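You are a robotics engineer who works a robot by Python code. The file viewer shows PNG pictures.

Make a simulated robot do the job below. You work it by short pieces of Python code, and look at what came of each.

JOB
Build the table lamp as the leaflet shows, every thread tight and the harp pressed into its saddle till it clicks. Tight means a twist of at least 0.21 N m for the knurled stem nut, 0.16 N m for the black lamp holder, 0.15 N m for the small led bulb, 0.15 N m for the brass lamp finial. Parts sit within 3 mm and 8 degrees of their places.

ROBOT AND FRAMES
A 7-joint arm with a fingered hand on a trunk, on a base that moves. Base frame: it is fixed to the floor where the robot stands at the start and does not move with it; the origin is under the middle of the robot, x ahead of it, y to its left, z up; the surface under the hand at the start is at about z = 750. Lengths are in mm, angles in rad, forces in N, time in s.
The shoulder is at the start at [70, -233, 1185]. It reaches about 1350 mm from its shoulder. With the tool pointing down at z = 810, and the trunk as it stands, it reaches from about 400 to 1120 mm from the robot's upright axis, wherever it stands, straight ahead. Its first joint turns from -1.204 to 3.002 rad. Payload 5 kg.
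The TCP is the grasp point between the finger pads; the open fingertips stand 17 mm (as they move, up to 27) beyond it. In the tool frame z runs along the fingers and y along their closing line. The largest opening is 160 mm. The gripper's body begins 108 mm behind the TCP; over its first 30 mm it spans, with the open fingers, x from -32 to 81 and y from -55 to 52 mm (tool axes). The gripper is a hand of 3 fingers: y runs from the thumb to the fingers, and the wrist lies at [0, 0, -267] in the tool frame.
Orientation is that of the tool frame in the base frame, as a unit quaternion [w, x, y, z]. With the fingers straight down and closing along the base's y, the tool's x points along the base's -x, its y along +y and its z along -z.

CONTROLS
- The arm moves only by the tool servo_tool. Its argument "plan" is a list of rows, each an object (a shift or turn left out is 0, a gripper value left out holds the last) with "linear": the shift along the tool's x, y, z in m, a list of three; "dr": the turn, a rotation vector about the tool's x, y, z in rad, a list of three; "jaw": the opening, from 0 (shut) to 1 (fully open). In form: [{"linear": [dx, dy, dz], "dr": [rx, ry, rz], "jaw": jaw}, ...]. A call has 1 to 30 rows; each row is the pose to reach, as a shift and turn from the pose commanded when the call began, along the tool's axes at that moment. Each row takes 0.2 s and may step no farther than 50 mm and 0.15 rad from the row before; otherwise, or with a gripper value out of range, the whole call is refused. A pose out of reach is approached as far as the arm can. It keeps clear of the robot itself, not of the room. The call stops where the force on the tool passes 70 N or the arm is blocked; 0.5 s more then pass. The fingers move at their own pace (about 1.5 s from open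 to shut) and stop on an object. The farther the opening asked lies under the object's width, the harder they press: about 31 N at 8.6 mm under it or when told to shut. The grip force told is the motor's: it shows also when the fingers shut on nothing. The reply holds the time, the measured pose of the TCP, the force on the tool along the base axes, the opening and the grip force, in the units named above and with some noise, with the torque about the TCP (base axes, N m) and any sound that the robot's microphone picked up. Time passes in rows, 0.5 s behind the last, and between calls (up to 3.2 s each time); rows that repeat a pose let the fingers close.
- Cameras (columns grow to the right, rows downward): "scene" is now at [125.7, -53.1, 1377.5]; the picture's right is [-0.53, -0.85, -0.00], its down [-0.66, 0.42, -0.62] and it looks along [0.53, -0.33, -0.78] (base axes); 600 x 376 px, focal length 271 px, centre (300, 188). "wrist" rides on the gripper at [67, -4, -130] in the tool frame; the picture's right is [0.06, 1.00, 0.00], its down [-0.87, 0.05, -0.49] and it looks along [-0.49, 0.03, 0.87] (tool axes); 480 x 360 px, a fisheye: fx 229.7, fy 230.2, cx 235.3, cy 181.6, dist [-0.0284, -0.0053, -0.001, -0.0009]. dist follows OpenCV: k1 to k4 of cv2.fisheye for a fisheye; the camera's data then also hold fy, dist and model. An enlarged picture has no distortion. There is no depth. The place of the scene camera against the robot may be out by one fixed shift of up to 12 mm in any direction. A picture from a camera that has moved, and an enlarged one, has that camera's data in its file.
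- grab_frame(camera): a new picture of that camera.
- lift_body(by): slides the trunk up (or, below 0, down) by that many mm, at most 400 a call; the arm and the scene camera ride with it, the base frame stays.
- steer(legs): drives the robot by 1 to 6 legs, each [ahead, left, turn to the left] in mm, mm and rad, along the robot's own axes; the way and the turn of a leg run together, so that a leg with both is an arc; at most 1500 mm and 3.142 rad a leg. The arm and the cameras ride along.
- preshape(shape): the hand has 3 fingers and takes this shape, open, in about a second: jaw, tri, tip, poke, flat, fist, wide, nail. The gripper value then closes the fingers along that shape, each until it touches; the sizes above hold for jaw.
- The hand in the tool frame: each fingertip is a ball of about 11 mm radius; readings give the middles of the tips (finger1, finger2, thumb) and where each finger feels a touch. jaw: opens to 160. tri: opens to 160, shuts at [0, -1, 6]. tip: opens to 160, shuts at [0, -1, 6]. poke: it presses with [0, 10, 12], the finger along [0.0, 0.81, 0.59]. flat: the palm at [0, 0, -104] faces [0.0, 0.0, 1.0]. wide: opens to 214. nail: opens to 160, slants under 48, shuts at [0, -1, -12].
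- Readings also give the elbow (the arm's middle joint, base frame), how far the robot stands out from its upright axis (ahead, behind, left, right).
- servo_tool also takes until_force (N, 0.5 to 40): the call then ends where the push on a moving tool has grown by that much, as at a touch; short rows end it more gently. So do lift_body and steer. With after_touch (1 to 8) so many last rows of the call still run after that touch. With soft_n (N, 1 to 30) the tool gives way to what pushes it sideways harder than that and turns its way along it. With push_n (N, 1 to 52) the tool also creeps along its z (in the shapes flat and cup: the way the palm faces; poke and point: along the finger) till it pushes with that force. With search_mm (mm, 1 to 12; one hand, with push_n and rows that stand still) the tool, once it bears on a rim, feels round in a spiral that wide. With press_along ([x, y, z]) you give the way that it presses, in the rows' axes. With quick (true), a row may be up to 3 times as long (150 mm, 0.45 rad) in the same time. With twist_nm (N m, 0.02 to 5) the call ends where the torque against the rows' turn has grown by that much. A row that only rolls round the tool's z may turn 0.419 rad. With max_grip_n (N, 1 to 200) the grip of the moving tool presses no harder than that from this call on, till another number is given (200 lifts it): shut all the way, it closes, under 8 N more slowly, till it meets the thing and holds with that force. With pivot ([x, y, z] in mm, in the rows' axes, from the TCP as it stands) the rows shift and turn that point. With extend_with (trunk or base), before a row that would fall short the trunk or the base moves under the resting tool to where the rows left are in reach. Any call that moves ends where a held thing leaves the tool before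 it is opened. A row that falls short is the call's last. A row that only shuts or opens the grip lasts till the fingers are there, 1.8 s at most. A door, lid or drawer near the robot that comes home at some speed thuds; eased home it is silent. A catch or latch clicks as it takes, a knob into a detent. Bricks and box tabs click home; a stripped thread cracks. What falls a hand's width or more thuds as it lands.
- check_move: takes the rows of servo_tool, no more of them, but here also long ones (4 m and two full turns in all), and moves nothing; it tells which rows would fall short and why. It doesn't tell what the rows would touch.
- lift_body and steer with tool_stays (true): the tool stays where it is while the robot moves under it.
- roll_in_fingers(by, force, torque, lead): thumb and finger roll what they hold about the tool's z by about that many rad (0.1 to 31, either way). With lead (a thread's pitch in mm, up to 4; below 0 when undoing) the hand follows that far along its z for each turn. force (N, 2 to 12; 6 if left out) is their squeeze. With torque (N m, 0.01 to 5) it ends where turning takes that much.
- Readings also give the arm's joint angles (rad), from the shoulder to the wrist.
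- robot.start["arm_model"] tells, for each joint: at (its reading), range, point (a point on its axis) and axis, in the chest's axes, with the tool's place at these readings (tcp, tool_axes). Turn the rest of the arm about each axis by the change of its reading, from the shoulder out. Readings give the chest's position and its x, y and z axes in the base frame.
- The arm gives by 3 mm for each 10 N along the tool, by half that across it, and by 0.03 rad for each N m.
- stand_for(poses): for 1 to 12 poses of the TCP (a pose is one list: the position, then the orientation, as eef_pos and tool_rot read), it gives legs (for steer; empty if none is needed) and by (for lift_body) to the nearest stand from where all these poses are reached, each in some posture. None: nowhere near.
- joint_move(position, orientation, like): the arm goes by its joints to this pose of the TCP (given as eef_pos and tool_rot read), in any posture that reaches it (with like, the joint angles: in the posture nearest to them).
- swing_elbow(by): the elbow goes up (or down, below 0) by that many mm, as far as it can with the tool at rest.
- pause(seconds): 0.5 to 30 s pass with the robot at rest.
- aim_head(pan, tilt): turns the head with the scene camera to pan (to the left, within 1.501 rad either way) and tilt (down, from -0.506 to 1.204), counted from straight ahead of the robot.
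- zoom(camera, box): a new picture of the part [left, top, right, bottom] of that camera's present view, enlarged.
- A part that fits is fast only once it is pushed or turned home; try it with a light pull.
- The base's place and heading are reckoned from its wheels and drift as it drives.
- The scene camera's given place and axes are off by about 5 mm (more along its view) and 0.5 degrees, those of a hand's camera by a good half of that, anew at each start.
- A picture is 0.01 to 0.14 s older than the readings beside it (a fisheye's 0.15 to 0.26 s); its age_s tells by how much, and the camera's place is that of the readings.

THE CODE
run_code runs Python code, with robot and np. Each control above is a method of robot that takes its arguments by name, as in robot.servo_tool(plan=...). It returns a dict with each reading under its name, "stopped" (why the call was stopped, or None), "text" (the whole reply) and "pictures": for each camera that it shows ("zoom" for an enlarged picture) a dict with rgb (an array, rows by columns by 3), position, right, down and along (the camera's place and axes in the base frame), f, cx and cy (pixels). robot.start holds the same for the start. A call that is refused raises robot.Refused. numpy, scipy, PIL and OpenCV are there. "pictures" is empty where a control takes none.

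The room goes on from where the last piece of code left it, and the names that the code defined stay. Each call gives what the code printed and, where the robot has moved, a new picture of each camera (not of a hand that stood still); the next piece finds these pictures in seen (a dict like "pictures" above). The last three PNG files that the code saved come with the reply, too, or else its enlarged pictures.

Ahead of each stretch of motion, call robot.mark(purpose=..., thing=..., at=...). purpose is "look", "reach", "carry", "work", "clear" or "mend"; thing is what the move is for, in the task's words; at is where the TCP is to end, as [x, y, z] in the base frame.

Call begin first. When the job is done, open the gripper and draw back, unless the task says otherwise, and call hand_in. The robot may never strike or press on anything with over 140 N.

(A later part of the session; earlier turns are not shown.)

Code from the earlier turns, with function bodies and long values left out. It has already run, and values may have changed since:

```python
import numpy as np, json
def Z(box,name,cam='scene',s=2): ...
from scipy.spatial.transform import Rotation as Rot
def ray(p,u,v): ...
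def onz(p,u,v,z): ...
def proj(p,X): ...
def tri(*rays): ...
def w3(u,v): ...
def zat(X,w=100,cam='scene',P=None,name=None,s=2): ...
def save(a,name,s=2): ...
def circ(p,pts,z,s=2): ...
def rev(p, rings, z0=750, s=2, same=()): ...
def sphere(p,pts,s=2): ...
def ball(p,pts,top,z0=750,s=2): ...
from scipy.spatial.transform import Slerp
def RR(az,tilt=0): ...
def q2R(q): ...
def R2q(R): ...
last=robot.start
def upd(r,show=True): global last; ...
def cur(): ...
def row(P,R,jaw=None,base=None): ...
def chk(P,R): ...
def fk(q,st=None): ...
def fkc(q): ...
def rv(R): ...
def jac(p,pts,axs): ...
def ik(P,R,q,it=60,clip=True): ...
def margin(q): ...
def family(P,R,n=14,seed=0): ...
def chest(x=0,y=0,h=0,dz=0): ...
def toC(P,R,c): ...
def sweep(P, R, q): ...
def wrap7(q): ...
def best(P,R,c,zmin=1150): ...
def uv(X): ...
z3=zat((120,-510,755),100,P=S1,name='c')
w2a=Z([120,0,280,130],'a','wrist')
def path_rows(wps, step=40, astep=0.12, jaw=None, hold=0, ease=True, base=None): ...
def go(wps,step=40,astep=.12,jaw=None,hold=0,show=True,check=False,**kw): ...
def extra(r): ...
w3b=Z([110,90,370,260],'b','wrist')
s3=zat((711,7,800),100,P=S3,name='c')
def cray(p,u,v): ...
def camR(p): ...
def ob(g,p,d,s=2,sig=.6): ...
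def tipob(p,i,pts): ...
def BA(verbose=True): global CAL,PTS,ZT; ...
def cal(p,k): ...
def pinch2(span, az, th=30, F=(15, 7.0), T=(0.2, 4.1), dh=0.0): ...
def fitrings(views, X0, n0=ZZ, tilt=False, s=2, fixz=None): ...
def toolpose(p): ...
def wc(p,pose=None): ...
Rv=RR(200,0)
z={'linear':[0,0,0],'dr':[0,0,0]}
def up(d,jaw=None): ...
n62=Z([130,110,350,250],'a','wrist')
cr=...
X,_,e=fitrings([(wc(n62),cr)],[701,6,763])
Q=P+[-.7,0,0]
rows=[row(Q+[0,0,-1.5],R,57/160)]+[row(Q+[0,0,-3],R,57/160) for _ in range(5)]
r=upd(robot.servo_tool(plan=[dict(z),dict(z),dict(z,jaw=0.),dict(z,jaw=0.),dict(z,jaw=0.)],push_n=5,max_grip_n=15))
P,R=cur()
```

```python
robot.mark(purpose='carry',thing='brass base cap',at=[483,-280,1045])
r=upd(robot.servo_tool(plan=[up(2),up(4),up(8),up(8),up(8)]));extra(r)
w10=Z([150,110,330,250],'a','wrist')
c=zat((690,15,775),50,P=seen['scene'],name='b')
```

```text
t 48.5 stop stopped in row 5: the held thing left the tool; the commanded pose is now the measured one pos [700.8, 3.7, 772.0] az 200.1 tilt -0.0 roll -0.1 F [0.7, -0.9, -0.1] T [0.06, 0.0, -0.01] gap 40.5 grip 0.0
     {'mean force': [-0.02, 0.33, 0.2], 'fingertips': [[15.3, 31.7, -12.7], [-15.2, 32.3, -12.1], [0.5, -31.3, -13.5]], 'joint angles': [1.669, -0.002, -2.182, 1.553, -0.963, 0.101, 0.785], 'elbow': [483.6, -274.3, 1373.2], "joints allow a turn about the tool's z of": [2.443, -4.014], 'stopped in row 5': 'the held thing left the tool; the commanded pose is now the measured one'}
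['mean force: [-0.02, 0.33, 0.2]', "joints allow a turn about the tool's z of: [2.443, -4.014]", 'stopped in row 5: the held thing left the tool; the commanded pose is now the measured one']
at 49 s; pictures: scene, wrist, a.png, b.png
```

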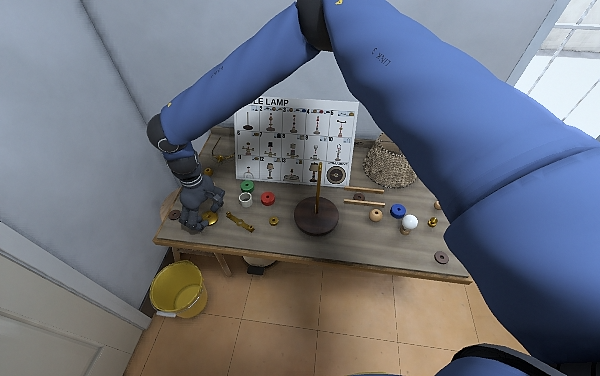

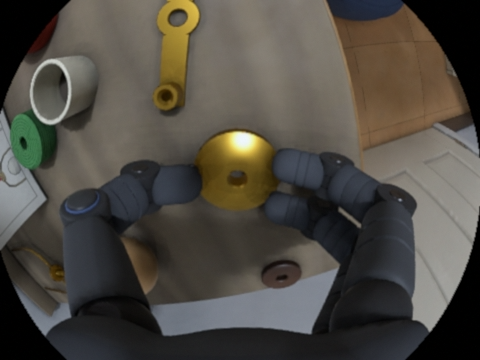

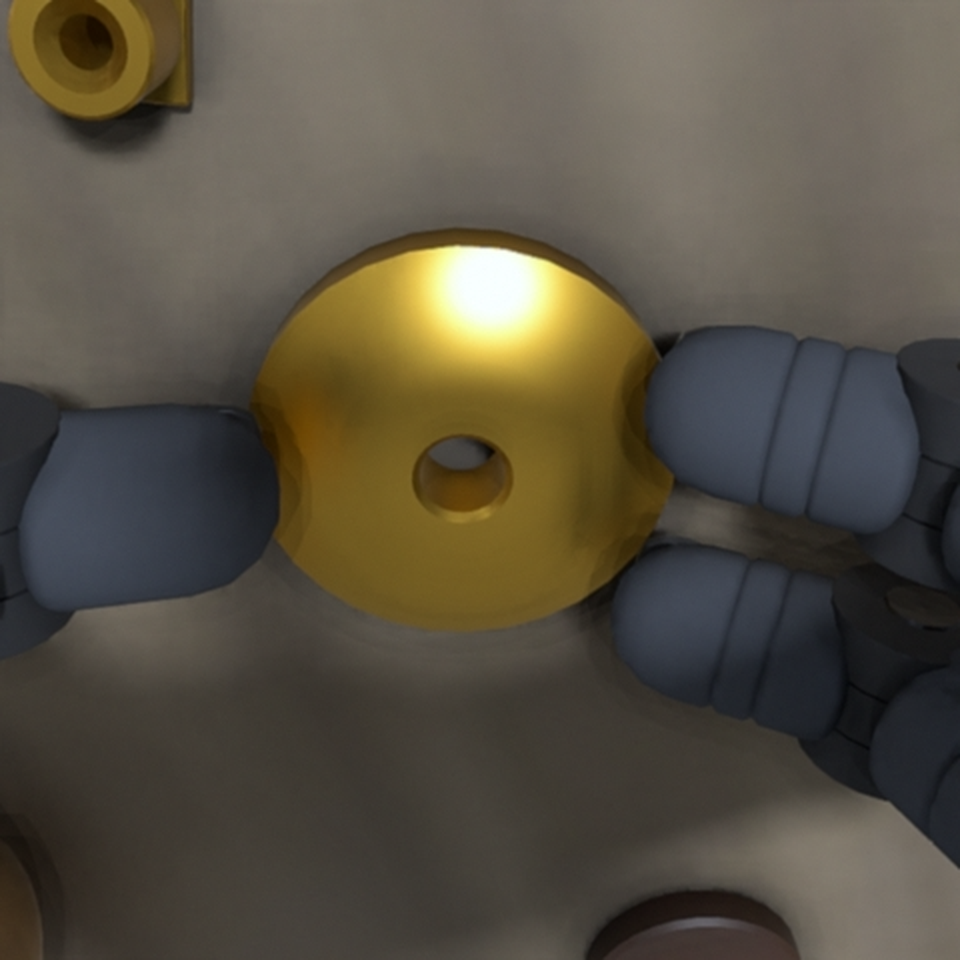

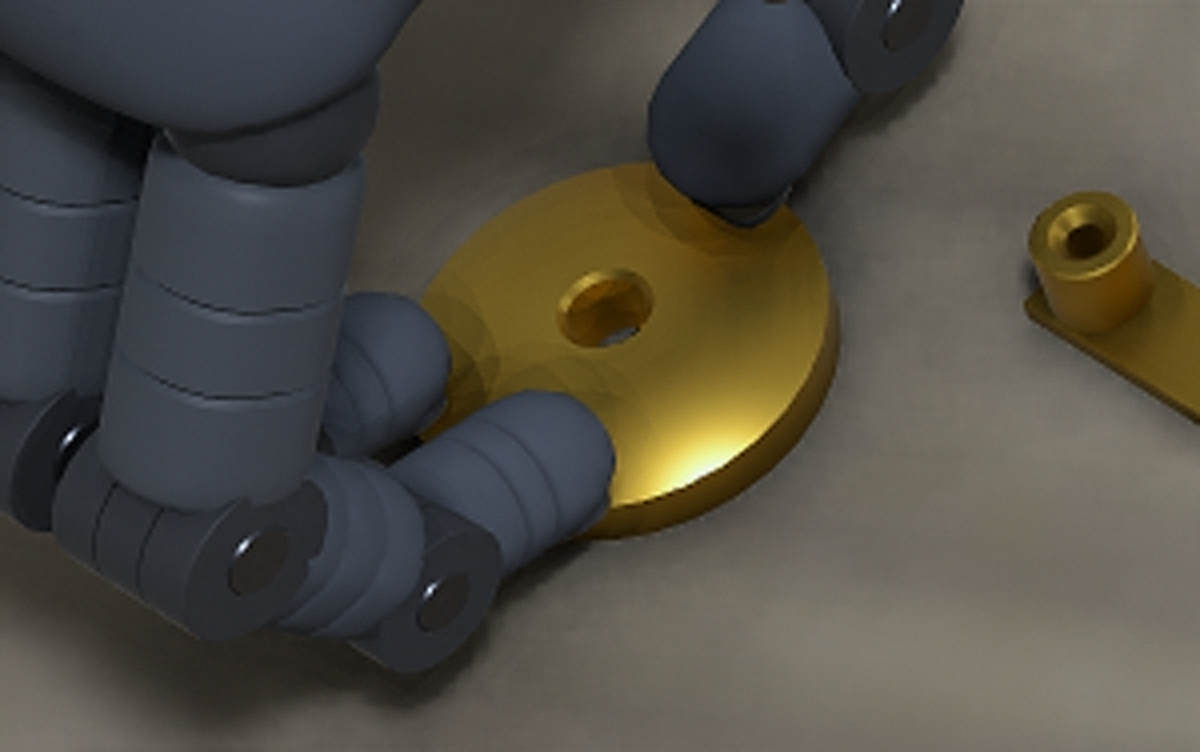

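```python
robot.mark(purpose='mend',thing='brass base cap',at=[701,6,779])
r=upd(robot.servo_tool(plan=[up(14),up(28)],max_grip_n=200),False)
r=upd(robot.preshape(shape='jaw'),False)
P,R=cur();Q=np.array([701,5,787.])
r=upd(robot.servo_tool(plan=[dict(z,jaw=66/160),row((P+Q)/2,Rv),row(Q,Rv),row(Q,Rv)]))
w8=Z([150,110,330,250],'a','wrist')
c=zat((690,15,775),50,P=seen['scene'],name='b')
```

```text
t 53.7 stop None pos [700.7, 4.5, 788.0] az 200.1 tilt 0.0 roll 0.0 F [0.3, 0.8, -0.6] T [-0.03, -0.04, -0.02] gap 64.5 grip 0.1
     {'fingertips': [[15.9, 43.2, 5.6], [-15.4, 43.5, 7.4], [0.4, -44.8, 5.7]], 'joint angles': [1.682, 0.003, -2.162, 1.566, -0.983, 0.11, 0.789], 'elbow': [479.3, -279.5, 1381.8], "joints allow a turn about the tool's z of": [2.443, -4.014]}
at 54 s; pictures: scene, wrist, a.png, b.png
```

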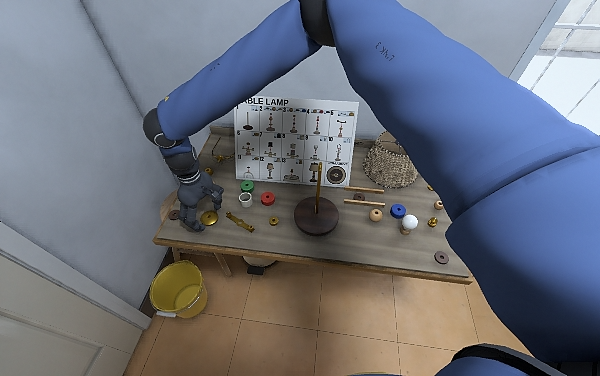

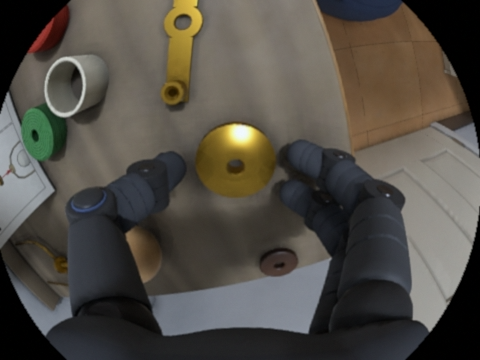

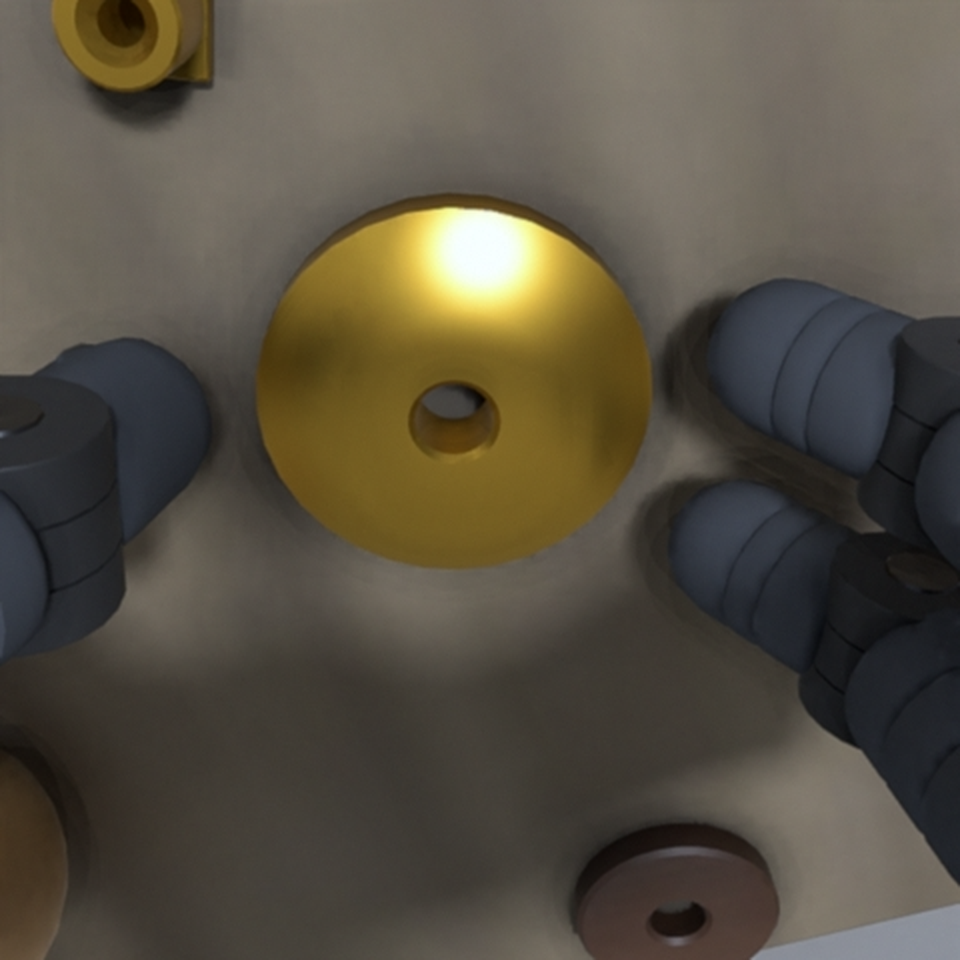

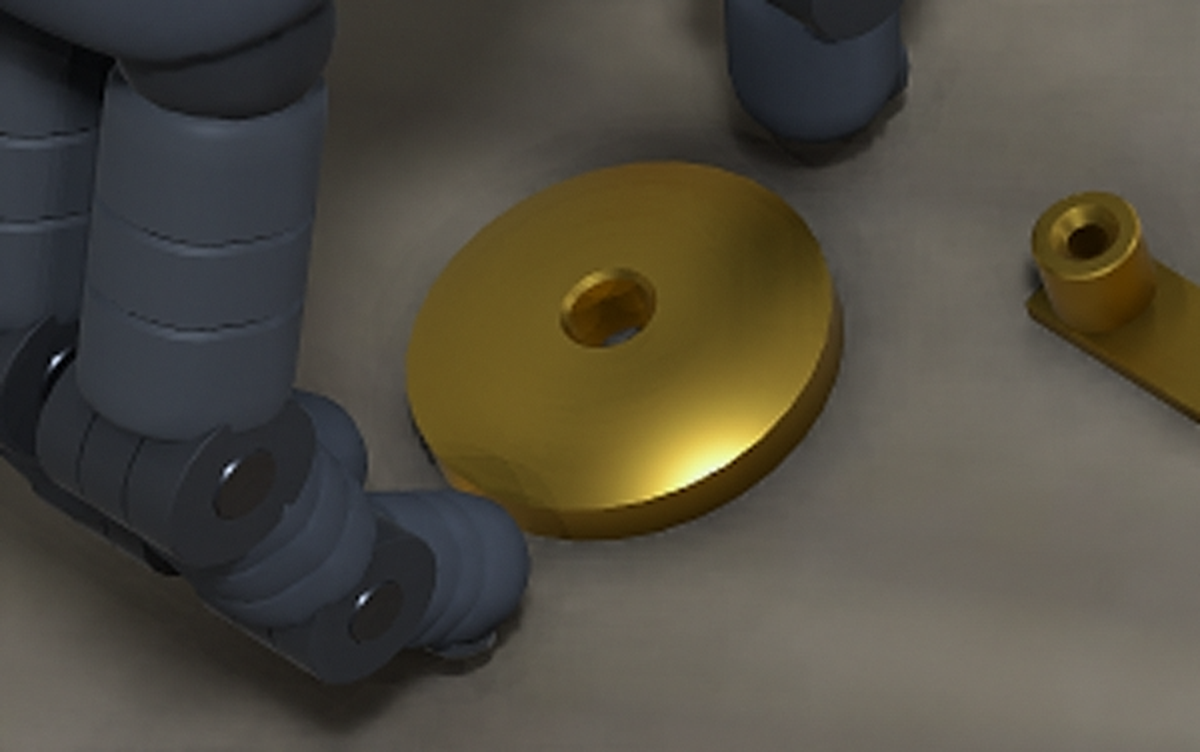

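```python
ZT=762.4
pw=cal(w3b,'w')
le=[onz(pw,u/2,v/2,ZT) for u,v in[(230,568),(400,536),(660,487)]]
fe=[onz(pw,u/2,v/2,ZT) for u,v in[(822,0),(813,200),(804,400)]]
print(le,fe)
def line(ps):
    ps=np.array(ps)[:,:2];c=ps.mean(0);d=np.linalg.svd(ps-c)[2][0];return c,d
c1,d1=line(le);c2,d2=line(fe);t=np.linalg.solve(np.c_[d1,-d2],c2-c1);print('corner',c1+t[0]*d1,d1,d2)
print('w2',onz(cal(w2a,'w'),945/2,737/2,ZT),'s3',onz(cal(s3,'s'),5/2,712/2,ZT))
pz=cal(z3,'s');print('right corner top',onz(pz,846/2,625/2,ZT),'foot',onz(pz,830/2,644/2,ZT-12),'table',onz(pz,895/2,685/2,ZT-12))
e1=Z([325,60,385,150],'a','wrist')
e2=zat((737,170,760),60,P=seen['scene'],name='b')
```

```text
[array([929.44, -24.73, 762.4 ]), array([863.43,  44.35, 762.4 ]), array([780.4 , 131.18, 762.4 ])] [array([622.9 ,  55.84, 762.4 ]), array([658.17,  89.83, 762.4 ]), array([716.47, 146.01, 762.4 ])]
corner [742.37 170.97] [-0.69  0.72] [0.72 0.69]
w2 [743.03 171.15 762.4 ] s3 [741.07 170.85 762.4 ]
right corner top [  51.43 -493.93  762.4 ] foot [  50.38 -495.43  750.4 ] table [  35.15 -498.24  750.4 ]
at 54 s; pictures: a.png, b.png
```

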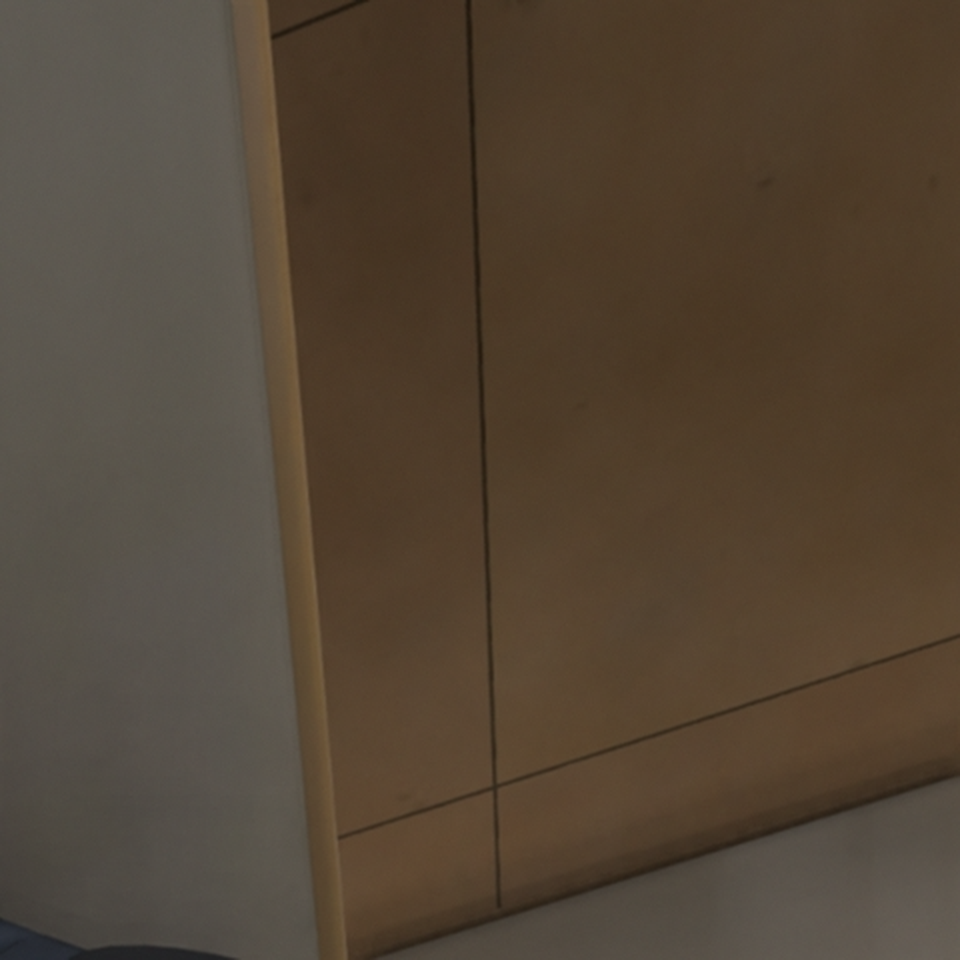

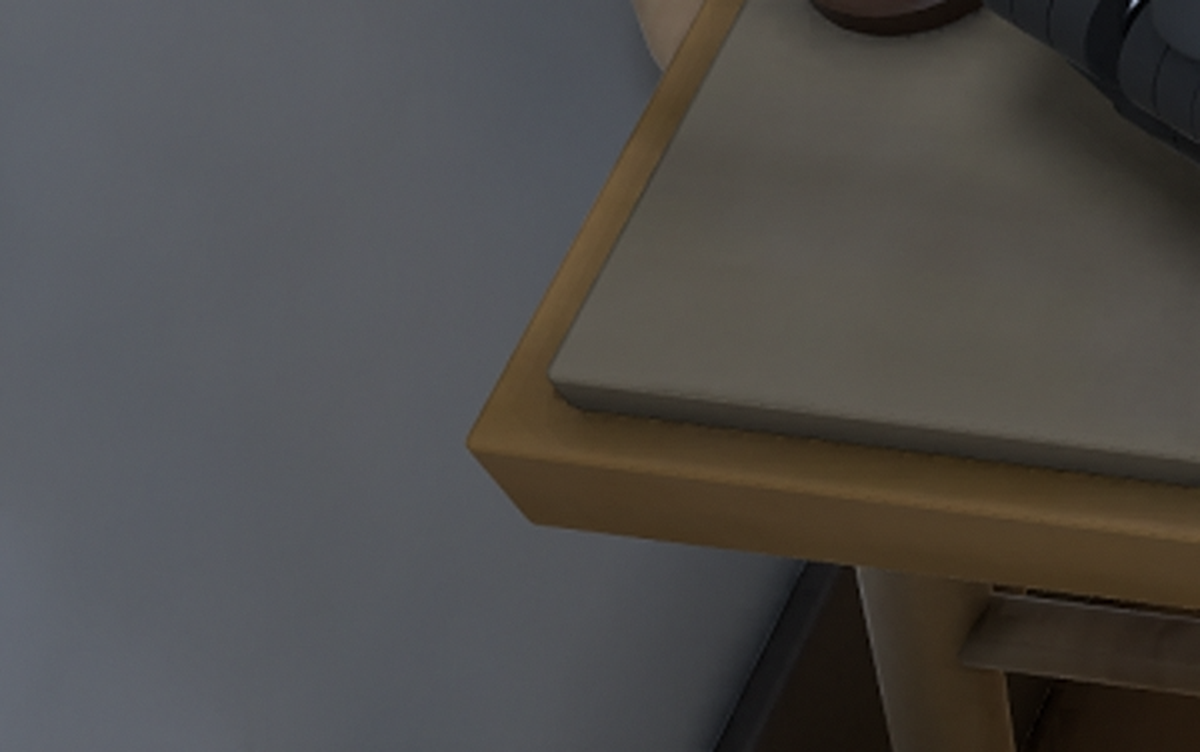

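```python
EU=np.array([-.72,-.694,0]);EV=np.array([.694,-.72,0]);FL=np.array([742.4,171,762.4])
cr=[(58.1,7.2,[(257,390),(270,315),(317,250),(385,207),(457,196),(530,208),(597,255),(638,318),(652,385),(632,460),(585,520),(520,558),(452,569),(375,553),(310,510),(270,452)]),(13.2,13.3,[(408,421),(421,392),(454,380),(487,392),(500,421),(487,450),(454,462),(421,450)])]
X,_,e=fitrings([(wc(w8),cr)],[701,6,763]);P,R=cur();print(X,e,R.T@(X-P))
Q=X+[0,0,18.8]-Rv@np.array([0,1.,0])
robot.mark(purpose='mend',thing='brass base cap (slide it to the board corner to grip its rim)',at=[742,151,781])
Qf=FL+16*EU+15*EV
wps=[((704,60,781),RR(170,0)),((720,112,781),RR(128,0)),(Qf+[0,0,19],RR(92,0))]
print(robot.check_move(plan=path_rows(wps,step=14,astep=.12))['text']);print(chk(Qf+[0,0,10],RR(92,24)))
rows=[row(Q+[0,0,d],Rv) for d in(4,2,.5,-1,-2.5)]
r=upd(robot.servo_tool(plan=rows,until_force=2))
r=upd(robot.servo_tool(plan=[dict(z),dict(z,jaw=44/160),dict(z,jaw=44/160)],push_n=3,max_grip_n=4))
```

```text
[699.56   4.15 763.89] 0.78 [ 1.19  0.06 24.11]
every row is in reach
fingertips at the last pose, as now bent (base frame): [[785.0, 166.0, 776.0], [786.0, 136.0, 775.0], [698.0, 149.0, 777.0]]
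would fall short: row 1 (row 1: joint 2, 5 at its end (1 is at the shoulder); short by 11.0 mm and 0.14 rad; the last pose is in reach with the trunk moved by 50.0 mm; with extend_with the robot looks for a place from which the rows are in reach)
fingertips at the last pose, as now bent (base frame): [[785.0, 163.0, 761.0], [786.0, 135.0, 773.0], [698.0, 147.0, 768.0]]
t 55.7 stop stopped in row 5: the force on the tool changed by as much as was asked; the commanded pose now lies on the row's line, as far along as the tool got pos [700.6, 3.7, 780.1] az 200.1 tilt 0.1 roll -0.0 F [0.4, 0.3, 0.5] T [0.04, 0.0, 0.03] gap 64.8 grip 0.0
     {'fingertips': [[14.9, 43.6, 5.1], [-15.4, 43.5, 7.4], [0.4, -44.8, 5.7]], 'touch': [None, [-14.4, 43.7, 18.7], None], 'joint angles': [1.674, 0.003, -2.166, 1.56, -0.977, 0.103, 0.784], 'elbow': [476.5, -279.7, 1377.0], "joints allow a turn about the tool's z of": [2.443, -4.014], 'stopped in row 5': "the force on the tool changed by as much as was asked; the commanded pose now lies on the row's line, as far along as the tool got"}
t 57.5 stop None pos [700.8, 3.9, 779.6] az 199.7 tilt 0.1 roll 0.1 F [-1.1, -1.7, 3.7] T [0.07, 0.04, -0.02] gap 48.8 grip 4.0
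     {'mean force': [-0.58, -0.1, 1.78], 'fingertips': [[15.2, 36.3, 5.7], [-14.9, 35.1, 6.7], [0.0, -35.7, 5.2]], 'touch': [[12.6, 29.9, 12.4], [-12.3, 30.4, 13.4], [-0.3, -27.9, 9.5]], 'joint angles': [1.67, 0.005, -2.164, 1.557, -0.979, 0.103, 0.789], 'elbow': [479.8, -278.3, 1375.3], "joints allow a turn about the tool's z of": [2.443, -4.014]}
at 57 s; pictures: scene, wrist
```

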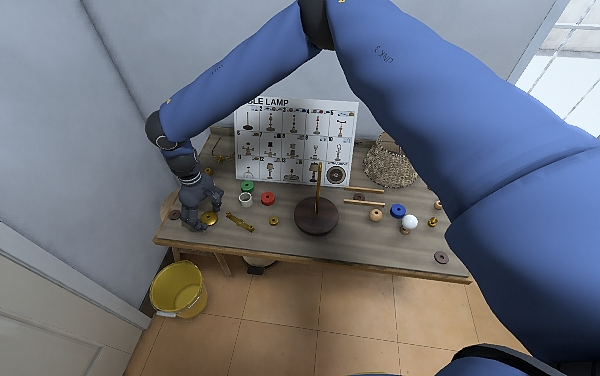

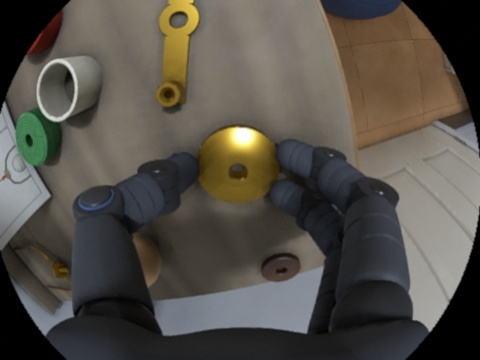

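```python
def chest_now(dz=0): return np.array(last['chest position'])+[0,0,dz],np.array(last['chest axes']).T
poses=[('corner',(742,151,772),92,24),('ballL',(815,-49,790),200,25),('stemtop',(484,-280,1045),200,25),('stemtop220',(484,-280,1045),225,25),('stemlow',(484,-280,800),200,25),('blue',(323,-508,775),160,25),('discM',(448,-452,762),134,0),('disc3',(134,-480,762),160,0),('ballS',(250,-637,775),150,0),('holder',(377,-799,785),134,0),('nut',(484,-280,1000),180,0),('harp',(985,-150,775),134,45),('top',(484,-280,1190),180,0),('shadetop',(484,-280,1330),180,0)]
for dz in(0,60,120,180):
    c=chest_now(dz);print(dz,' '.join('%s %.2f'%(n,best(P,RR(az,t),c)[0]) for n,P,az,t in poses))
```

```text
0 corner -0.04 ballL 0.63 stemtop 0.17 stemtop220 0.27 stemlow 0.36 blue 0.37 discM 0.41 disc3 0.30 ballS 0.37 holder 0.39 nut 0.32 harp 0.36 top 0.30 shadetop 0.26
60 corner -0.05 ballL 0.67 stemtop 0.20 stemtop220 0.29 stemlow 0.43 blue 0.45 discM 0.44 disc3 0.39 ballS 0.46 holder 0.43 nut 0.35 harp 0.36 top 0.31 shadetop 0.28
120 corner -0.05 ballL 0.66 stemtop 0.24 stemtop220 0.33 stemlow 0.52 blue 0.54 discM 0.50 disc3 0.48 ballS 0.56 holder 0.51 nut 0.35 harp 0.35 top 0.32 shadetop 0.29
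180 corner -0.00 ballL 0.66 stemtop 0.29 stemtop220 0.38 stemlow 0.62 blue 0.64 discM 0.54 disc3 0.58 ballS 0.62 holder 0.54 nut 0.39 harp 0.28 top 0.33 shadetop 0.32
at 57 s; pictures: none, as the robot has not moved
```

```python
for dz in(0,100,200):
    c=chest_now(dz)
    for az,t in[(92,24),(92,20),(100,23),(110,23),(120,23),(92,0),(268,25)]:
        m,q,e=best((742,151,772),RR(az,t),c);print(dz,az,t,round(m,2),q,e.round())
```

```text
0 92 24 -0.04 [ 1.48 -0.44 -2.06  1.06 -1.5  -0.06  2.65] [ 521.  -25. 1277.]
0 92 20 0.0 [ 1.49 -0.4  -2.03  1.11 -1.45 -0.05  2.65] [ 523.  -51. 1281.]
0 100 23 -0.01 [ 1.5  -0.41 -2.05  1.14 -1.46 -0.1   2.56] [ 523.  -43. 1284.]
0 110 23 0.01 [ 1.51 -0.39 -2.05  1.21 -1.42 -0.16  2.45] [ 524.  -57. 1289.]
0 120 23 0.05 [ 1.52 -0.35 -2.05  1.3  -1.38 -0.22  2.32] [ 525.  -78. 1295.]
0 92 0 0.23 [ 1.48 -0.17 -1.92  1.29 -1.23  0.    2.59] [ 513. -176. 1278.]
0 268 25 0.47 [ 1.4   0.07 -1.83  1.41 -0.92  0.13 -0.62] [ 466. -302. 1233.]
100 92 24 -0.05 [ 1.27 -0.45 -2.02  0.85 -1.49 -0.26  2.53] [ 499.   -9. 1277.]
100 92 20 -0.0 [ 1.28 -0.4  -1.99  0.92 -1.45 -0.25  2.53] [ 502.  -38. 1281.]
100 100 23 -0.01 [ 1.28 -0.41 -2.01  0.95 -1.45 -0.31  2.44] [ 502.  -33. 1281.]
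100 110 23 0.02 [ 1.29 -0.38 -2.01  1.04 -1.42 -0.36  2.32] [ 504.  -53. 1284.]
100 120 23 0.06 [ 1.3  -0.34 -2.01  1.13 -1.37 -0.43  2.19] [ 505.  -76. 1287.]
100 92 0 0.22 [ 1.29 -0.18 -1.87  1.13 -1.23 -0.15  2.44] [ 495. -162. 1279.]
100 268 25 0.45 [ 1.19  0.05 -1.71  1.24 -0.99  0.01 -0.83] [ 440. -279. 1225.]
200 92 24 0.03 [ 0.67 -0.37 -0.92  0.72 -1.1  -1.62  1.55] [ 364.    1. 1152.]
200 92 20 0.04 [ 0.68 -0.36 -0.9   0.72 -1.21 -1.55  1.64] [ 368.   -8. 1155.]
200 100 23 0.05 [ 0.7  -0.35 -1.    0.74 -1.24 -1.53  1.6 ] [ 371.  -13. 1157.]
200 110 23 0.1 [ 0.7  -0.3  -1.09  0.83 -1.26 -1.47  1.5 ] [ 367.  -36. 1150.]
200 120 23 0.14 [ 0.76 -0.26 -1.24  0.9  -1.3  -1.33  1.48] [ 377.  -63. 1160.]
200 92 0 0.2 [ 1.03 -0.2  -1.62  0.89 -1.26 -0.45  2.14] [ 446. -129. 1257.]
200 268 25 0.4 [ 0.96 -0.   -1.49  1.01 -1.06 -0.16 -1.14] [ 398. -227. 1219.]
at 57 s; pictures: none, as the robot has not moved
```

```python
rp=np.array(last['robot x, y, heading']);print(rp)
for dx,dy,dh,dz in[(0,0,8,0),(0,0,12,0),(0,0,12,80),(0,0,16,80),(0,40,10,80)]:
    c=(np.array(last['chest position'])+[dx,dy,dz],Rot.from_euler('z',dh,degrees=True).as_matrix()@np.array(last['chest axes']).T)
    print((dx,dy,dh,dz),' '.join('%s %.2f'%(n,best(P,RR(az,t),c)[0]) for n,P,az,t in poses))
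```

```text
[ -7.3  166.    -0.43]
(0, 0, 8, 0) corner 0.06 ballL 0.62 stemtop 0.11 stemtop220 0.21 stemlow 0.30 blue 0.32 discM 0.39 disc3 0.28 ballS 0.44 holder 0.38 nut 0.27 harp 0.40 top 0.22 shadetop 0.15
(0, 0, 12, 0) corner 0.11 ballL 0.63 stemtop 0.08 stemtop220 0.18 stemlow 0.27 blue 0.31 discM 0.40 disc3 0.27 ballS 0.62 holder 0.36 nut 0.25 harp 0.38 top 0.16 shadetop 0.12
(0, 0, 12, 80) corner 0.12 ballL 0.69 stemtop 0.12 stemtop220 0.22 stemlow 0.39 blue 0.41 discM 0.49 disc3 0.37 ballS 0.61 holder 0.50 nut 0.29 harp 0.62 top 0.21 shadetop 0.17
(0, 0, 16, 80) corner 0.14 ballL 0.69 stemtop 0.09 stemtop220 0.19 stemlow 0.36 blue 0.40 discM 0.51 disc3 0.37 ballS 0.71 holder 0.51 nut 0.26 harp 0.64 top 0.17 shadetop 0.09
(0, 40, 10, 80) corner 0.14 ballL 0.69 stemtop 0.18 stemtop220 0.28 stemlow 0.44 blue 0.48 discM 0.48 disc3 0.44 ballS 0.55 holder 0.49 nut 0.29 harp 0.63 top 0.19 shadetop 0.16
at 57 s; pictures: none, as the robot has not moved
```

```python
P,R=cur();h=P[2]-.3
wps=[((697,50,h),RR(238,0)),((703,93,h),RR(258,0))]
r=go(wps,step=9,astep=.09,push_n=2.5,check=True);extra(r)
w8=Z([130,60,370,280],'a','wrist')
```

```text
t 60.7 stop None pos [703.7, 93.6, 780.6] az 258.1 tilt -0.5 roll -0.1 F [-0.1, -1.1, 2.2] T [0.0, 0.05, 0.0] gap 48.5 grip 3.8
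     {'fingertips': [[15.4, 34.9, 6.1], [-14.9, 35.1, 6.7], [-0.4, -34.1, 4.6]], 'touch': [[13.3, 28.5, 11.0], [-12.0, 28.3, 10.5], [0.0, -26.9, 10.9]], 'joint angles': [1.744, -0.187, -2.267, 1.524, -0.859, 0.195, -0.066], 'elbow': [507.0, -178.1, 1409.6], "joints allow a turn about the tool's z of": [3.316, -3.142]}
['touch: [[13.3, 28.5, 11.0], [-12.0, 28.3, 10.5], [0.0, -26.9, 10.9]]', "joints allow a turn about the tool's z of: [3.316, -3.142]"]
at 61 s; pictures: scene, wrist, a.png
```

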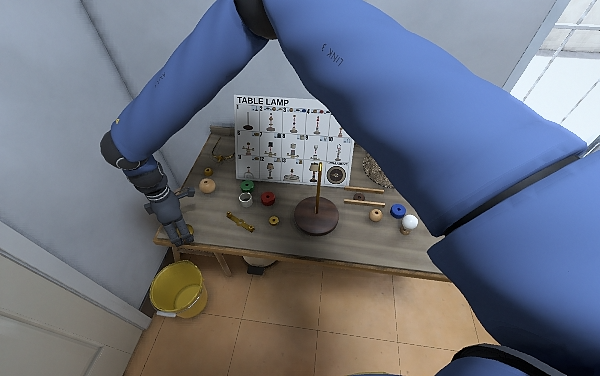

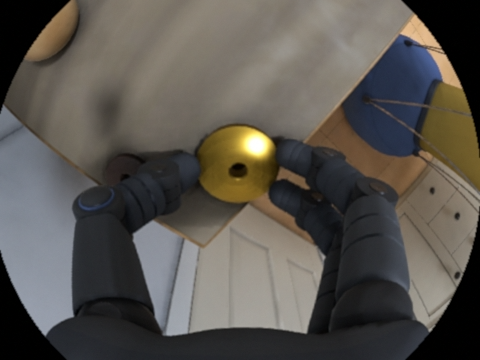

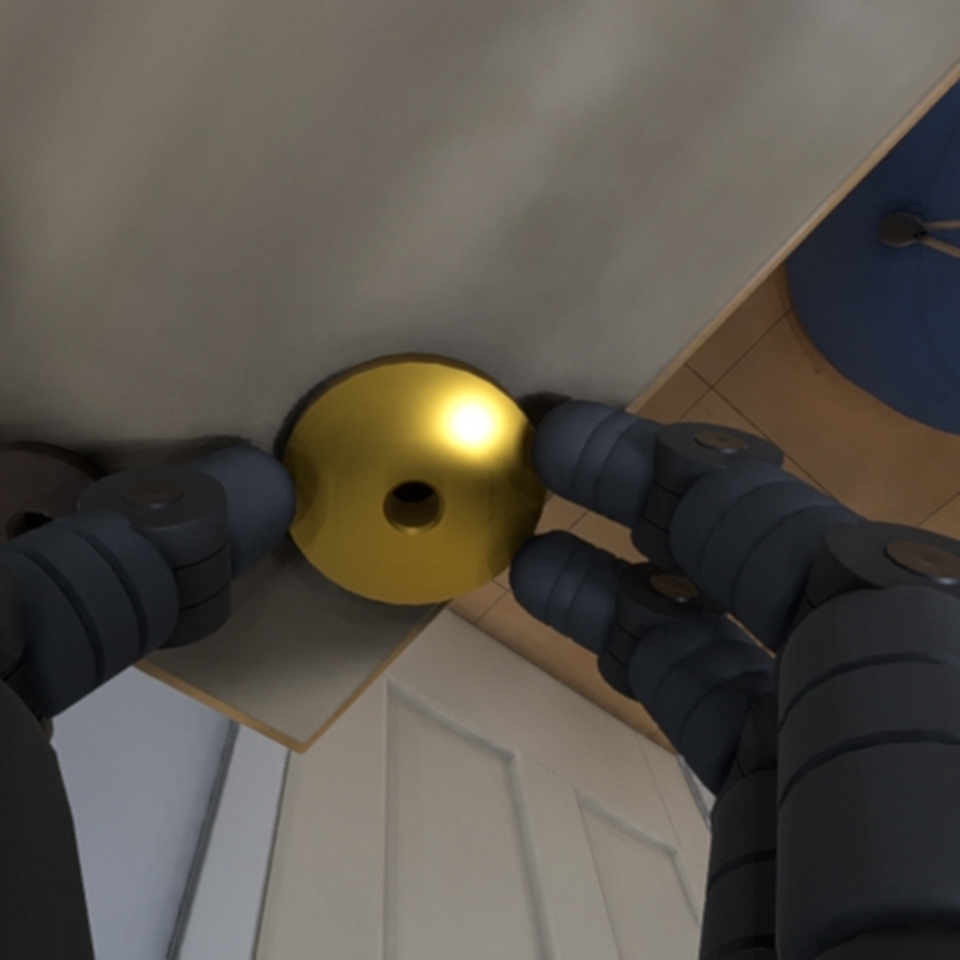

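```python
cr=[(58.1,7.2,[(295,430),(330,388),(375,366),(420,362),(470,374),(510,402),(520,555),(480,588),(415,605),(360,595),(315,562)]),(13.2,13.3,[(383,508),(392,487),(413,479),(434,487),(443,507),(434,527),(413,535),(392,528)])]
pw=wc(w8)
X,n,e=fitrings([(pw,cr)],[703,93,763],tilt=True);P,R=cur();print(X,n,e,R.T@(X-P))
X,n,e=fitrings([(pw,cr)],[703,93,763],fixz=762.4);print(X,e)
K=onz(pw,305/2,741/2,X[2]);print('corner',K,[uv(onz(pw,u/2,v/2,X[2])) for u,v in[(440,603),(630,404),(958,62),(150,658)]],uv(X))
print('disc',onz(pw,30/2,522/2,768.4))
Xf=K+17*EU+17*EV;d=Xf-X;d[2]=0;print(Xf,d)
mid=P+d*.45+2*(-EV)
r=go([(mid-[0,0,.4],RR(259,0)),(P+d-[0,0,.4],RR(259,0))],step=7);extra(r)
w8=Z([130,60,370,280],'a','wrist')
c=zat((742,150,765),60,P=seen['scene'],name='b')
```

```text
[701.78  93.39 761.97] [ 0.02 -0.    1.  ] 0.41 [ 0.44  1.86 18.64]
[701.95  93.18 762.38] 0.75
corner [742.94 168.26 762.38] [array([ 61.02,   1.86, 762.38]), array([126.01,   2.12, 762.38]), array([203.75,   2.23, 762.38]), array([  1.24,  50.88, 762.38])] [ 83.13  27.95 762.38]
disc [788.03  88.07 768.4 ]
[742.5  144.23 762.38] [40.56 51.04  0.  ]
t 63.4 stop None pos [745.4, 144.6, 781.6] az 258.9 tilt 0.1 roll 0.1 F [-0.3, -2.4, 6.6] T [-0.07, 0.06, -0.05] gap 47.6 grip 4.1
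     {'fingertips': [[15.9, 33.4, 6.2], [-15.1, 33.0, 5.8], [-0.4, -34.1, 4.6]], 'touch': [[12.5, 27.6, 10.8], [-12.1, 27.1, 10.7], [-0.3, -26.6, 11.7]], 'joint angles': [1.639, -0.222, -2.11, 1.347, -1.04, 0.18, -0.199], 'elbow': [516.1, -154.8, 1346.7], "joints allow a turn about the tool's z of": [3.316, -2.967]}
['touch: [[12.5, 27.6, 10.8], [-12.1, 27.1, 10.7], [-0.3, -26.6, 11.7]]', "joints allow a turn about the tool's z of: [3.316, -2.967]"]
at 63 s; pictures: scene, wrist, a.png, b.png
```

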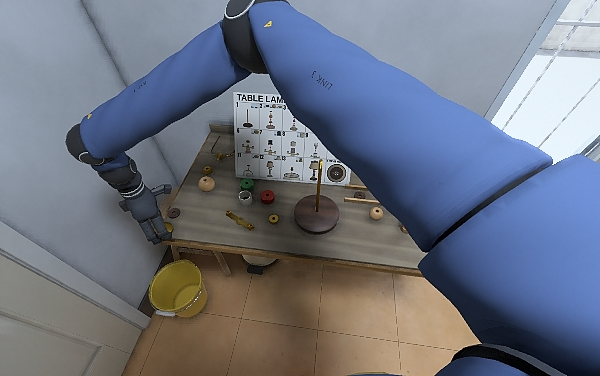

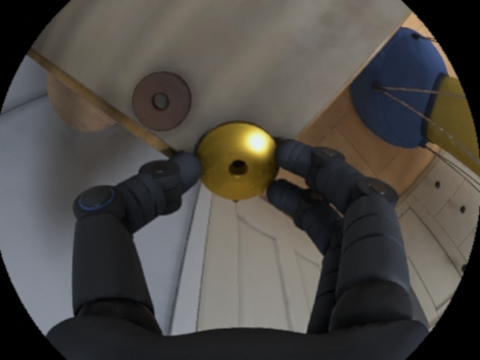

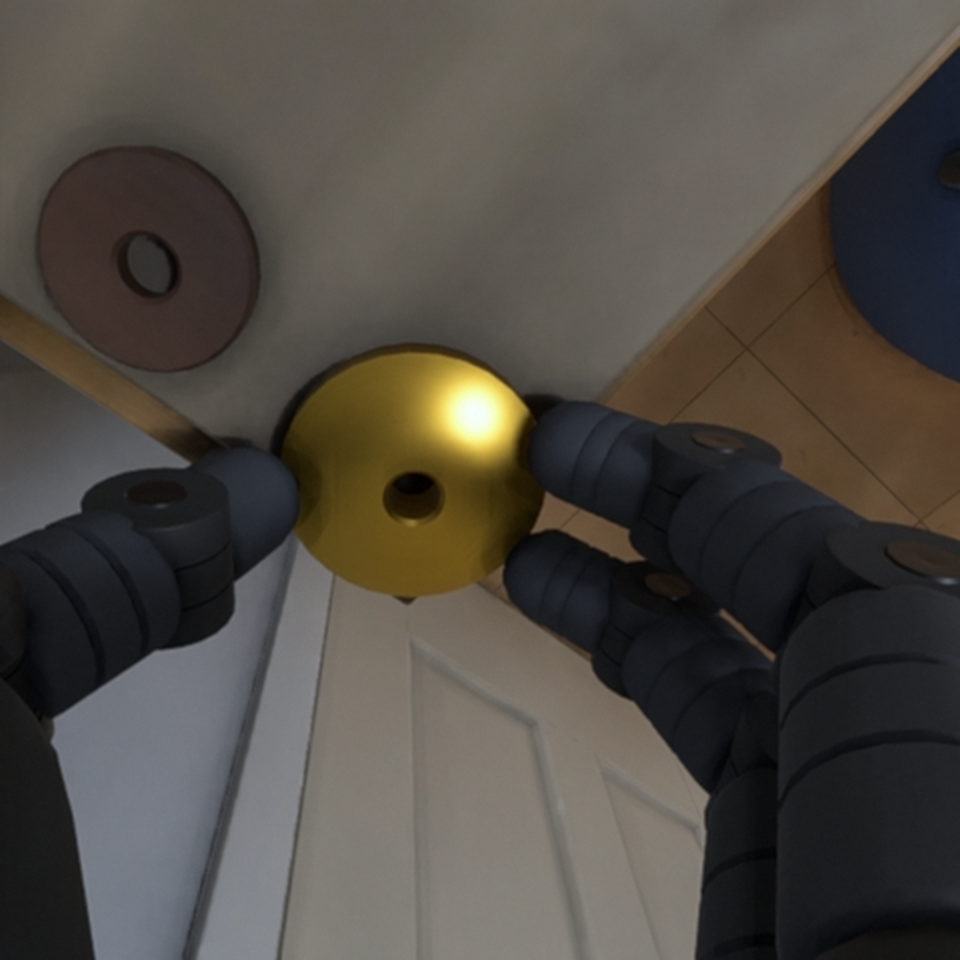

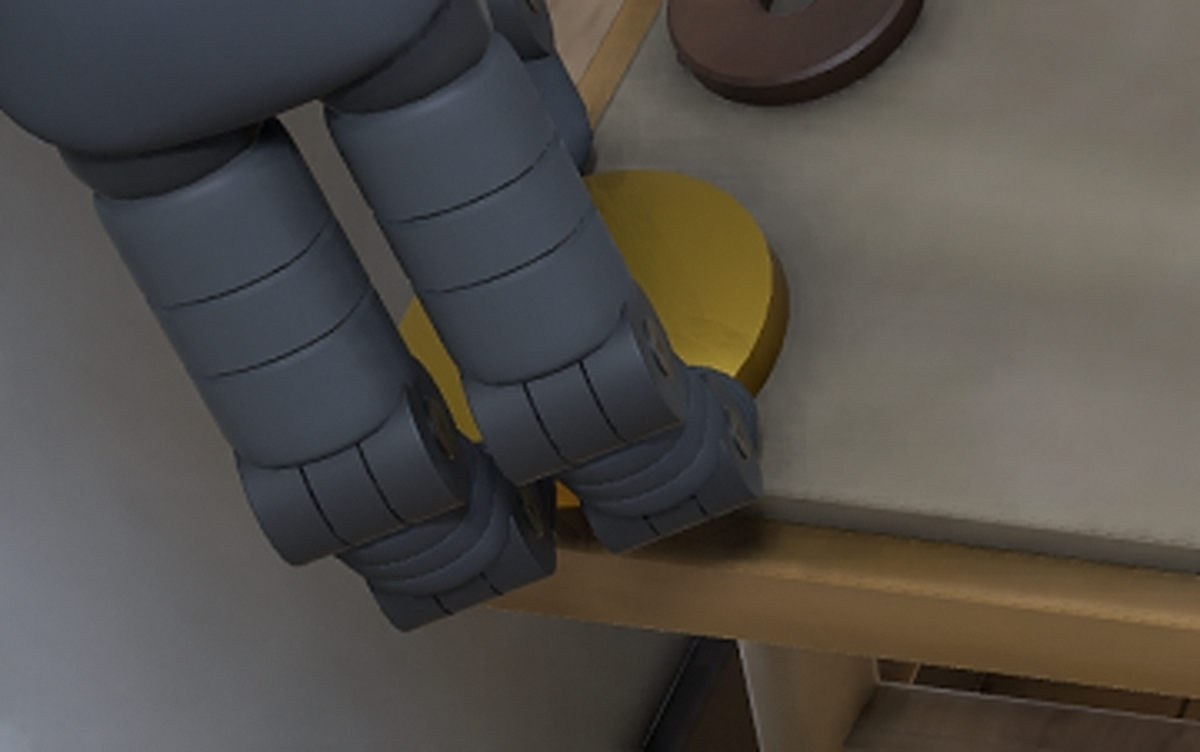

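```python
cr=[(58.1,7.2,[(295,425),(330,382),(375,358),(420,351),(470,364),(510,392),(520,545),(480,580),(415,597),(360,586),(315,552)]),(13.2,13.3,[(383,498),(392,478),(413,470),(434,478),(444,497),(434,518),(413,526),(392,518)])]
pw=wc(w8)
X,n,e=fitrings([(pw,cr)],[743,145,763],tilt=True);P,R=cur();print(X,n,e,R.T@(X-P))
X,n,e=fitrings([(pw,cr)],[743,145,763],fixz=762.4);print(X,e)
print([uv(onz(pw,u/2,v/2,X[2])) for u,v in[(600,397),(958,27),(0,294),(210,436)]],uv(X))
Rg,M,gap,n=pinch2(81,257,30,F=(15.2,6.3),T=(.0,5.2),dh=0);M[1]=-.8
Pg=X+[0,0,5]-Rg@M;print(Pg,gap)
for t in([15.2,43,6.3],[-15,43,6.3],[0,-45,5.2]):print(uv(Pg+Rg@np.array(t)))
robot.mark(purpose='reach',thing='brass base cap',at=[float(v) for v in Pg])
Pc=P-[0,0,1.5];base=(Pc,R)
Rm=Rot.from_matrix([R,Rg]).mean().as_matrix()
rows=[row(P,R,66/160,base),row(P+[0,0,1],R,66/160,base),row(P+[0,0,2],R,66/160,base)]+[row(X+[0,0,16]-Rm@np.array([4,0,5.6]),Rm,None,base)]*0
Ra=Slerp([0,1],Rot.from_matrix([R,Rg]))
for s in(.15,.38,.62,.85,1,1):
    Rs=Ra(s).as_matrix();rows.append(row(X+[0,0,16+2*np.sin(np.pi*s)-2*s]-Rs@(np.array([0,1,5.6])*(1-s)+M*s),Rs,66/160,base))
print(robot.check_move(plan=rows)['text'])
r=upd(robot.servo_tool(plan=rows,max_grip_n=200))
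w8=Z([130,60,370,280],'a','wrist')
c=zat((742,150,765),60,P=seen['scene'],name='b')
```

```text
[743.14 143.35 761.15] [ 0.02 -0.02  1.  ] 0.56 [ 1.69  1.95 20.45]
[743.24 142.68 762.37] 0.82
[array([ 57.8 ,   0.57, 762.37]), array([141.43,   0.29, 762.37]), array([ -2.  , 110.14, 762.37]), array([ -2.07,  61.64, 762.37])] [ 19.05  20.98 762.37]
[744.   146.45 776.12] 56.853441157501166
[ 50.27 -10.67 767.79]
[ 28.11 -25.09 782.37]
[-12.41  52.94 766.91]
every row is in reach
fingertips at the last pose, as now bent (base frame): [[706.0, 142.0, 777.0], [713.0, 168.0, 791.0], [776.0, 143.0, 779.0]]
t 65.4 stop None pos [742.1, 146.0, 786.0] az 260.6 tilt 29.2 roll 5.7 F [-0.5, 0.3, 0.1] T [0.04, -0.03, 0.0] gap 65.7 grip 0.1
     {'fingertips': [[15.0, 42.5, 6.4], [-15.1, 43.5, 6.4], [-0.8, -44.7, 5.2]], 'joint angles': [1.501, 0.073, -1.972, 1.443, -0.731, 0.272, -0.368], 'elbow': [465.2, -311.5, 1279.0], "joints allow a turn about the tool's z of": [3.665, -2.967]}
at 65 s; pictures: scene, wrist, a.png, b.png
```

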